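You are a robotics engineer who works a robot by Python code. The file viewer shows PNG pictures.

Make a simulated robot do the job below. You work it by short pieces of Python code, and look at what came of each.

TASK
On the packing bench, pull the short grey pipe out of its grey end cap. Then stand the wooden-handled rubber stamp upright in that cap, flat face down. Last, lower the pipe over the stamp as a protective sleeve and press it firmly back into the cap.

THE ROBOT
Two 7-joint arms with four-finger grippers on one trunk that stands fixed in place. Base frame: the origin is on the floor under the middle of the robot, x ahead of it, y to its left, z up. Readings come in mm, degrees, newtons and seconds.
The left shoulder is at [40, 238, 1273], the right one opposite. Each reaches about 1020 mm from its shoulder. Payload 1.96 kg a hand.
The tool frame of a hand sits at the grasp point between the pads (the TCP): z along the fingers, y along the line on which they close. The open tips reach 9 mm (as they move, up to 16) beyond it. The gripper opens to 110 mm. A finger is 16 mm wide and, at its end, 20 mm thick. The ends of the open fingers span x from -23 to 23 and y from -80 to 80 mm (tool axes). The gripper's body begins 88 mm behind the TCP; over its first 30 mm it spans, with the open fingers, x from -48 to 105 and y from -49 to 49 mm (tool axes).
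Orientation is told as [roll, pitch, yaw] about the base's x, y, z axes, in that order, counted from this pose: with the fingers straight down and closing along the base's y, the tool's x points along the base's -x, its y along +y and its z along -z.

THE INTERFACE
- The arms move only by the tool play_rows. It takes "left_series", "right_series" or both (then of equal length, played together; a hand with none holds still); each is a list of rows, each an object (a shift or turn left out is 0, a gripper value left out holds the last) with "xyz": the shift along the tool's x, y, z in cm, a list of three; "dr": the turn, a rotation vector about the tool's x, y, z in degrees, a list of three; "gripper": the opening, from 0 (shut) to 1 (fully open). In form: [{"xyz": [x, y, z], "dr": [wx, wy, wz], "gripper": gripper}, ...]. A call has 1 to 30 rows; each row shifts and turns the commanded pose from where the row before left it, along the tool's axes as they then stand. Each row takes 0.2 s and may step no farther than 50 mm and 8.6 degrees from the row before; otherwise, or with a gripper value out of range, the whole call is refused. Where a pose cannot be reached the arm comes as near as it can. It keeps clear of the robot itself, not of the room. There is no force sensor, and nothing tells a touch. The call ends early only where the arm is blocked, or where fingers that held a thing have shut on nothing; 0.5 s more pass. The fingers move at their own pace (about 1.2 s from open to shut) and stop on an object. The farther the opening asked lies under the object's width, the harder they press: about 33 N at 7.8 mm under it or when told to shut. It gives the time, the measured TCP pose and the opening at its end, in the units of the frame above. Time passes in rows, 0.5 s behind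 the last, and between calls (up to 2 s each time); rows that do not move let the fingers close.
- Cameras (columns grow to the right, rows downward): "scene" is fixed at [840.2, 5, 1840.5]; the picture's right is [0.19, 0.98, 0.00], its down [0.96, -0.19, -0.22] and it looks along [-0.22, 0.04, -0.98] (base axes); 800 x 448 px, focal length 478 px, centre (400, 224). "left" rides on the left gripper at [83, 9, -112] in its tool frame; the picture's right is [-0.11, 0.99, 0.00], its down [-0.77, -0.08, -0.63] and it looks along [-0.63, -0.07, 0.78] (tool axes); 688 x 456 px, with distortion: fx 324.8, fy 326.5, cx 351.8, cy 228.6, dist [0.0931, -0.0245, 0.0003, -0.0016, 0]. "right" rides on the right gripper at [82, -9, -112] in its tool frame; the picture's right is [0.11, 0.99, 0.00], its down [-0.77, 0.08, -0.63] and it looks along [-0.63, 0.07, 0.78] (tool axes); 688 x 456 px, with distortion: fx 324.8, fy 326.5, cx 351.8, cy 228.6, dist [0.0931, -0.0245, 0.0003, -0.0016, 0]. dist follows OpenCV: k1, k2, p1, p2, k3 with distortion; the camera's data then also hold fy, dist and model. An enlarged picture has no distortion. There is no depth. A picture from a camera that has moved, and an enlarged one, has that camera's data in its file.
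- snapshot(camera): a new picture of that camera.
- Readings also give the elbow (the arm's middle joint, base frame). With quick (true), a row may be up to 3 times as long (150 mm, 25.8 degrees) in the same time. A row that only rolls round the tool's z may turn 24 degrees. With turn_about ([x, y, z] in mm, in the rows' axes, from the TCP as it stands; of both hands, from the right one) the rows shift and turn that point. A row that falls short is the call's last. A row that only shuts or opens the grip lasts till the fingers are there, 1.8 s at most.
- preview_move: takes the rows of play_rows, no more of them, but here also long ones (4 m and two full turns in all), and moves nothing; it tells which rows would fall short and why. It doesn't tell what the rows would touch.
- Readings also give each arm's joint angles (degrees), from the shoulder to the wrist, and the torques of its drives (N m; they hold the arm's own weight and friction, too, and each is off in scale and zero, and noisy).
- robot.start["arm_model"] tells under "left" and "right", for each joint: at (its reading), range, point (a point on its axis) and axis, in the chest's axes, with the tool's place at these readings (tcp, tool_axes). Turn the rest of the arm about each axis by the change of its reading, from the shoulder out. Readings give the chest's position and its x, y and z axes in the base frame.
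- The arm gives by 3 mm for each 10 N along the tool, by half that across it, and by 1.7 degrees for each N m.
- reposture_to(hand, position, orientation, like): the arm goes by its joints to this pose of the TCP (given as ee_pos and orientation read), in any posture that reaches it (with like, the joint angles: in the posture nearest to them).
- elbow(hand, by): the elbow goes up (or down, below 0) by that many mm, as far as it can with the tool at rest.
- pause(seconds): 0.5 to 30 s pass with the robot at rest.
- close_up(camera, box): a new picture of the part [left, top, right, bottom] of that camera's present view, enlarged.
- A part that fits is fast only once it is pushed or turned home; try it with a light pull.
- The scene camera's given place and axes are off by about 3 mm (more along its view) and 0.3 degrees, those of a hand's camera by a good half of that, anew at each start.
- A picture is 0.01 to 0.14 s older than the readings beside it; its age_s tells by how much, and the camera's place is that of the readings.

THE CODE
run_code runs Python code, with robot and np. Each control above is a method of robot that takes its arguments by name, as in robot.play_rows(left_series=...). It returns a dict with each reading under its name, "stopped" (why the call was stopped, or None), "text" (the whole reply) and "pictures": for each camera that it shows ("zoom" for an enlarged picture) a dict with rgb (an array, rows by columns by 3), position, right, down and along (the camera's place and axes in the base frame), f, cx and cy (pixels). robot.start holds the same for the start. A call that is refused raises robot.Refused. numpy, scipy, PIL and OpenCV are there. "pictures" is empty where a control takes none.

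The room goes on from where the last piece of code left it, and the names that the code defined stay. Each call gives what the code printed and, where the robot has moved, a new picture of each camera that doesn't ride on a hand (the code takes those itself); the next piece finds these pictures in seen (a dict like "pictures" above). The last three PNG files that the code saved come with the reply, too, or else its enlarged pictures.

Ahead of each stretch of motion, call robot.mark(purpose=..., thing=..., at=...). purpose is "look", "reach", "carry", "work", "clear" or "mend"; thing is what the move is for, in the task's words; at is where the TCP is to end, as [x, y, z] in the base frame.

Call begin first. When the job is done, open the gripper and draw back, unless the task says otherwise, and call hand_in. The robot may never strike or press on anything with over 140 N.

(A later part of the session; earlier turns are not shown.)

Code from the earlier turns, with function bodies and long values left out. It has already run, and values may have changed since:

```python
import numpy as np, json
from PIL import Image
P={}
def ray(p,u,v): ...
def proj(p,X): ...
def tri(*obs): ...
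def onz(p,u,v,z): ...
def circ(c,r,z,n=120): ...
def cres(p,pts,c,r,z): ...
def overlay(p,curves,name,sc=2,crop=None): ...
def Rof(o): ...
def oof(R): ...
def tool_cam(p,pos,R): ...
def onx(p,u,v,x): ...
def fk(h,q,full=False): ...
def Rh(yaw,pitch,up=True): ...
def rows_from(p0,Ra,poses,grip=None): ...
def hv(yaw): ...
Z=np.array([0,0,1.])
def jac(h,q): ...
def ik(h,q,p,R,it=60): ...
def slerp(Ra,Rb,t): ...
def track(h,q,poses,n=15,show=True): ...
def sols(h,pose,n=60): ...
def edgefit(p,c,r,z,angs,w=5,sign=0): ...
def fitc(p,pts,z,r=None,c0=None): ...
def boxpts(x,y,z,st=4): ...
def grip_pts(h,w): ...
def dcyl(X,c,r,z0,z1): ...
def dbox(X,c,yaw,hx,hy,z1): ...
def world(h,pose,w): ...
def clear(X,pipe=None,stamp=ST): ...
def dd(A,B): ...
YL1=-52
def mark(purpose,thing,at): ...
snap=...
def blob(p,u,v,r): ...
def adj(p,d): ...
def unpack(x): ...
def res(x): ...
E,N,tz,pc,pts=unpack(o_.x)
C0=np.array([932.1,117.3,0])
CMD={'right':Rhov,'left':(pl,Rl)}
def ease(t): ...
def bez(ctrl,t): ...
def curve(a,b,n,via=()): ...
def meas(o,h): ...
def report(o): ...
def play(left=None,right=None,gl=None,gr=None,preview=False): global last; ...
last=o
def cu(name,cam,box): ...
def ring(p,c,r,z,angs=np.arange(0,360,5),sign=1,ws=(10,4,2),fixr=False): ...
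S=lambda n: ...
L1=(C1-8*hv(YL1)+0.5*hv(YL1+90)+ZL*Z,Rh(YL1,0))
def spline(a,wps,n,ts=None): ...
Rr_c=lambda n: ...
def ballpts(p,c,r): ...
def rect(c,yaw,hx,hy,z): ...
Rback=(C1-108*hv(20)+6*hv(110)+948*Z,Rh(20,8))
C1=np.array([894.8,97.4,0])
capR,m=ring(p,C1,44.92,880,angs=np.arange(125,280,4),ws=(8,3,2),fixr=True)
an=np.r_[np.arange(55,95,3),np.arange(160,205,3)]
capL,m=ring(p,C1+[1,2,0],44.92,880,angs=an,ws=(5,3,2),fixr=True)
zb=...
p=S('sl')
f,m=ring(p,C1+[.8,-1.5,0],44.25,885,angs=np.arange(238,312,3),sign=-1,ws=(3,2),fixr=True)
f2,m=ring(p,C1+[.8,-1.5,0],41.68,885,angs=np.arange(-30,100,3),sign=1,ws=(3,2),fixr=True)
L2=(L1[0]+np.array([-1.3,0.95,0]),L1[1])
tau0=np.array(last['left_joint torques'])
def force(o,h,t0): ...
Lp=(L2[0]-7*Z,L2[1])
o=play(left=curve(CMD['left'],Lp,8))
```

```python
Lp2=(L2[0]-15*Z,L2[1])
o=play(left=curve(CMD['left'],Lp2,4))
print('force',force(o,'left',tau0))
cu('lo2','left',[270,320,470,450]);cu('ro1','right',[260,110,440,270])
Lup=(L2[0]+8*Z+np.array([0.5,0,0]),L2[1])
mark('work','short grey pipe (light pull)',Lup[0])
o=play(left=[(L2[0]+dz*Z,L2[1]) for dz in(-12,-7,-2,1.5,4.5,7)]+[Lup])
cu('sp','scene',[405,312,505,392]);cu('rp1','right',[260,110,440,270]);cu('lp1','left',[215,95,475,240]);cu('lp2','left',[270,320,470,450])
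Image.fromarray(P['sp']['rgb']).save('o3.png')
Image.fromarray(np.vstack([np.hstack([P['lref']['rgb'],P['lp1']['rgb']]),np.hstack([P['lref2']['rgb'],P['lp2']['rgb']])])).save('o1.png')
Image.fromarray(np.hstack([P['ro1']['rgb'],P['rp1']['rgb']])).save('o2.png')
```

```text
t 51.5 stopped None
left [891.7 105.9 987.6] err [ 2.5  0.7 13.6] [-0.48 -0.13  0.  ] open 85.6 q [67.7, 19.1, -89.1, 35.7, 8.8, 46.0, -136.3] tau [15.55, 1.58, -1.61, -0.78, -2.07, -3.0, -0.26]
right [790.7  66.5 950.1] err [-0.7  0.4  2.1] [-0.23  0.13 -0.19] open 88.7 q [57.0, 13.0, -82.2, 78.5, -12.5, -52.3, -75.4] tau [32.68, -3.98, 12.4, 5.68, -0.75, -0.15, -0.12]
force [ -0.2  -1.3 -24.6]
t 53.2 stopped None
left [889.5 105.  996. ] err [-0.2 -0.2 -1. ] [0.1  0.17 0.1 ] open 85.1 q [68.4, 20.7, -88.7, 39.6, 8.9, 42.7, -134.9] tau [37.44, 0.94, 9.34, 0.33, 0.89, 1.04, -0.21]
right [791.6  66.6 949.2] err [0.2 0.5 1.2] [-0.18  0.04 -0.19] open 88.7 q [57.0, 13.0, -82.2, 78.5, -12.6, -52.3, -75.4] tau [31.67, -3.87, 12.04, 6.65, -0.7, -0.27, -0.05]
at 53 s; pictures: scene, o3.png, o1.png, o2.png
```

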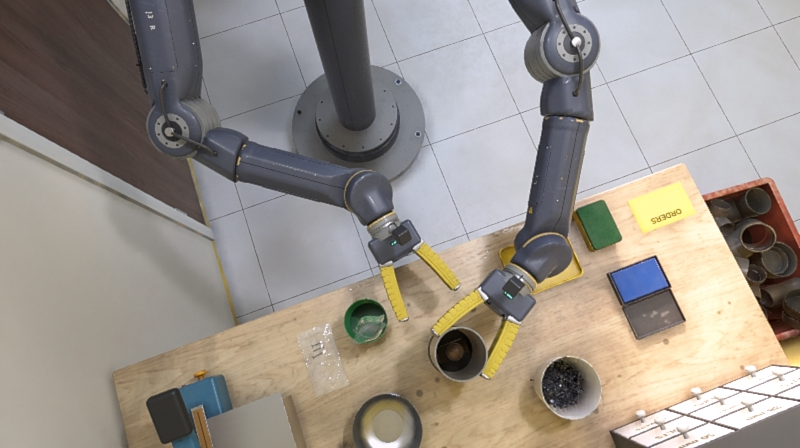

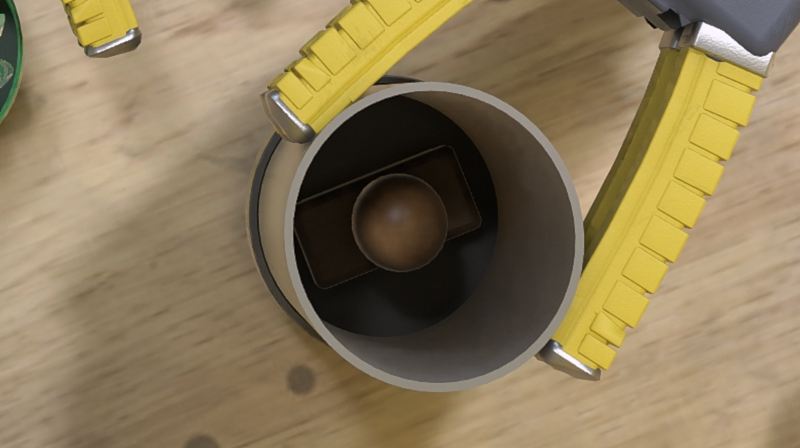

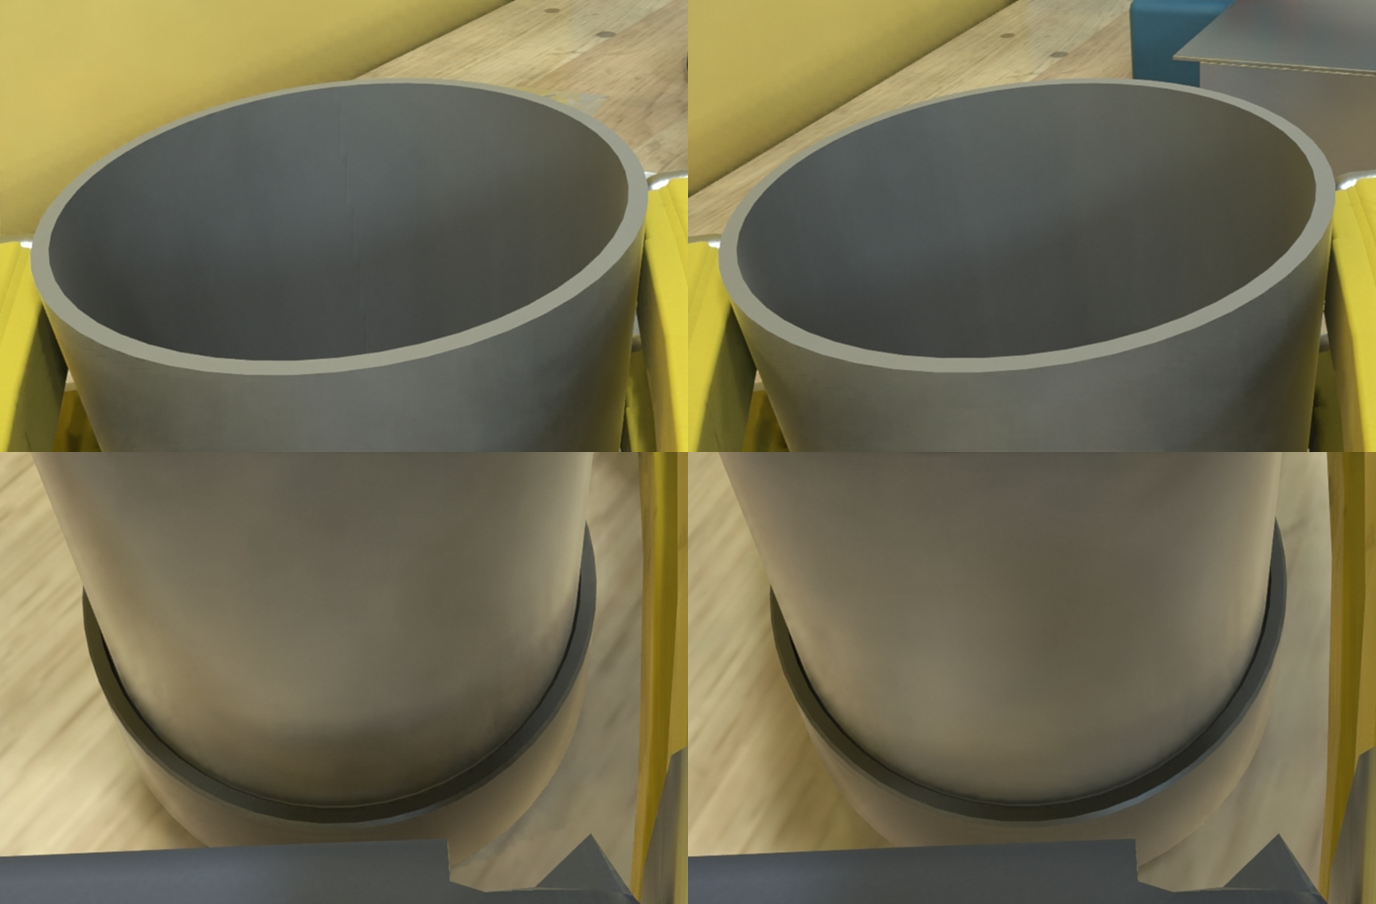

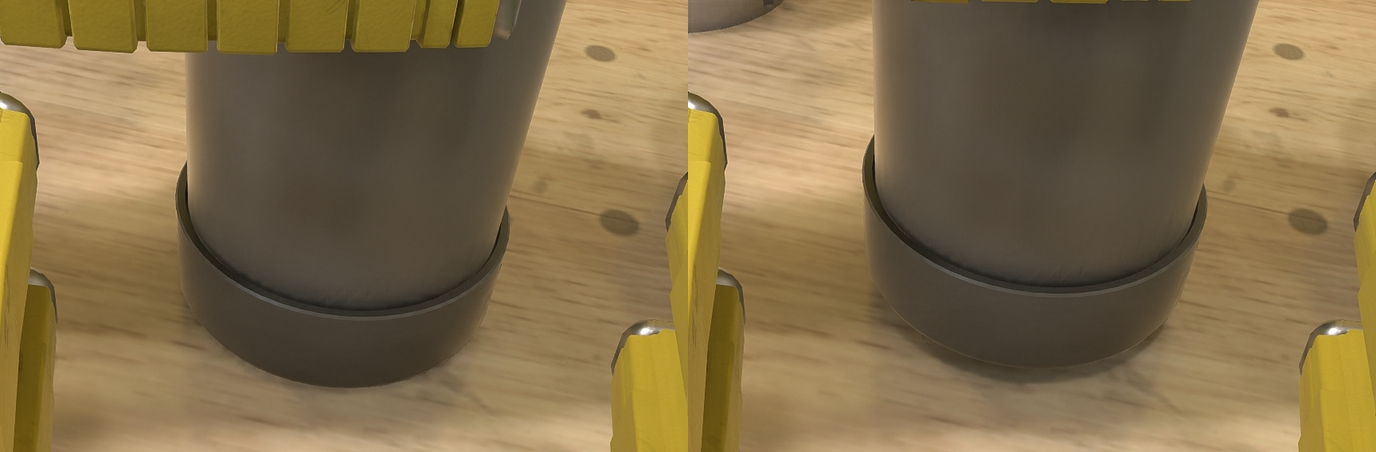

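```python
Ld=(L2[0]-1.5*Z+np.array([1.0,0.3,0]),L2[1])
mark('carry','short grey pipe with its end cap',Ld[0])
o=play(left=curve(CMD['left'],Ld,5))
print('force',force(o,'left',tau0))
Lend=(Ld[0]-140*hv(YL1)+95*Z,L2[1]);Rend=(Rback[0]-70*hv(20)+85*Z,Rback[1])
pL=[Ld]*4+curve(Ld,Lend,10);pR=[Rback]*3+curve(Rback,Rend,11)
print(min(dd(world('right',a,95),world('left',b,110)) for a,b in zip(pR,pL)))
mark('clear','short grey pipe',Lend[0])
o=play(left=pL,right=pR,gl=[1]*14,gr=[.8]*9+[1]*5)
cu('sq','scene',[405,312,505,392]);snap('rq','right')
f,m=ring(S('sq'),C1,41.68,1015.2);print('pipe top',f,'moved',np.linalg.norm(f[:2]-C0[:2]))
cu('sq3','scene',[280,230,640,448])
Image.fromarray(np.vstack([P['s3']['rgb'],P['sq3']['rgb']])).save('o1.png')
Image.fromarray(P['sq']['rgb']).save('o2.png');Image.fromarray(P['rq']['rgb']).save('o3.png')
```

```text
t 54.4 stopped None
left [889.8 105.5 986.8] err [-0.4  0.  -0.7] [-0.2   0.04  0.2 ] open 85.1 q [67.7, 19.7, -88.5, 37.2, 8.3, 44.6, -135.7] tau [34.44, 0.65, 7.68, 0.32, 0.51, 0.42, -0.32]
right [791.6  66.5 949.2] err [0.2 0.4 1.2] [-0.18  0.04 -0.19] open 88.7 q [57.0, 13.0, -82.2, 78.5, -12.5, -52.3, -75.4] tau [32.86, -4.5, 11.67, 5.97, -0.8, -0.17, -0.1]
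force [ 2.1 -1.3 -3. ]
14
t 58.0 stopped None
left [ 802.7  214.8 1083.1] err [-1.3 -1.   0.6] [-0.1   0.02  0.  ] open 109.8 q [71.8, 45.5, -87.7, 74.2, 13.1, 30.2, -130.6] tau [30.1, 3.25, 10.59, 0.72, 0.37, 0.71, -0.16]
right [ 725.8   42.8 1032.7] err [ 0.2  0.6 -0.3] [-0.25  0.34 -0.09] open 109.9 q [58.3, 20.3, -79.0, 101.0, 2.2, -68.2, -82.1] tau [30.26, -3.47, 12.37, 6.06, -1.08, 0.0, -0.02]
pipe top [894.69  97.81  41.62] moved 42.182558006834974
at 58 s; pictures: scene, o1.png, o2.png, o3.png
```

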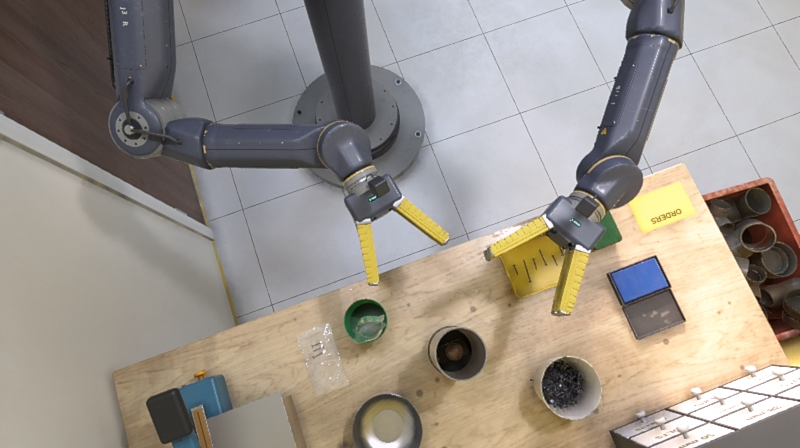

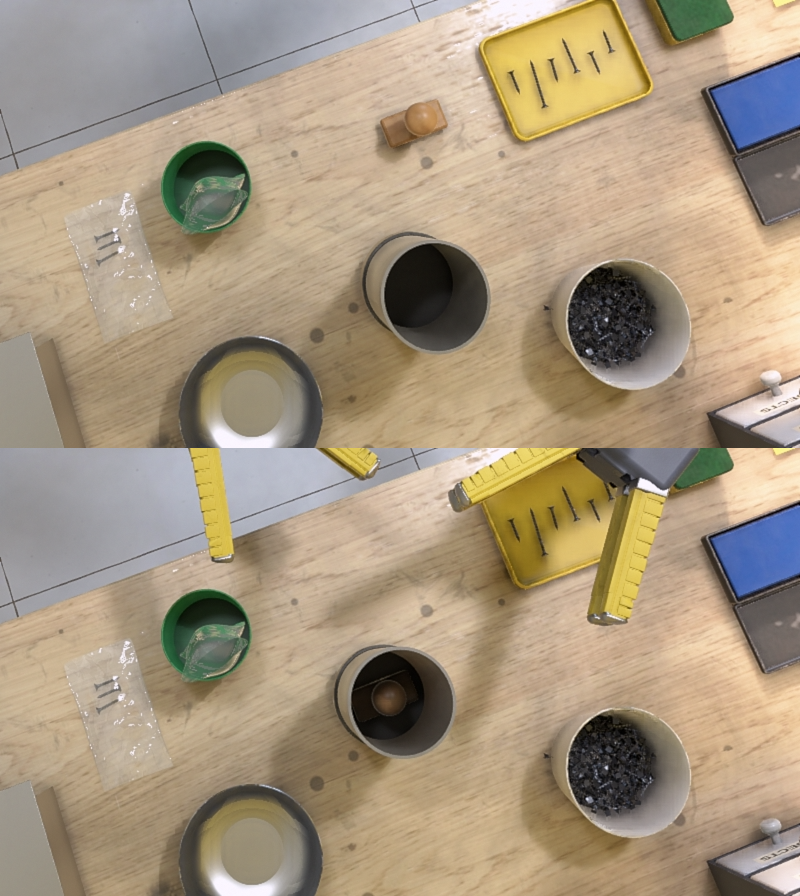

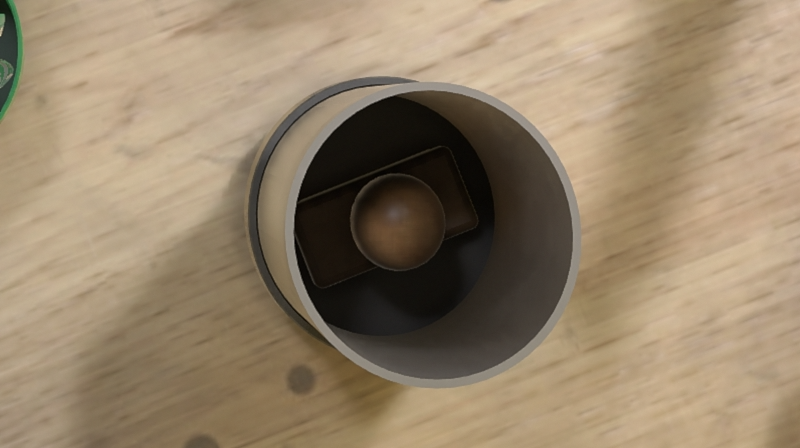

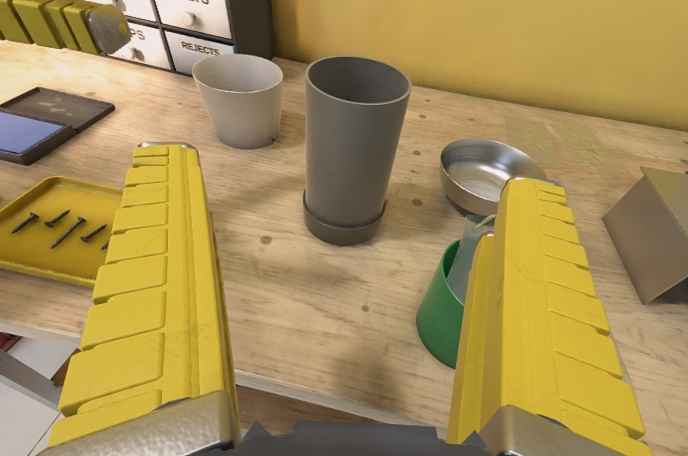

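Request:
hand_in()

```text
Handed in.
```

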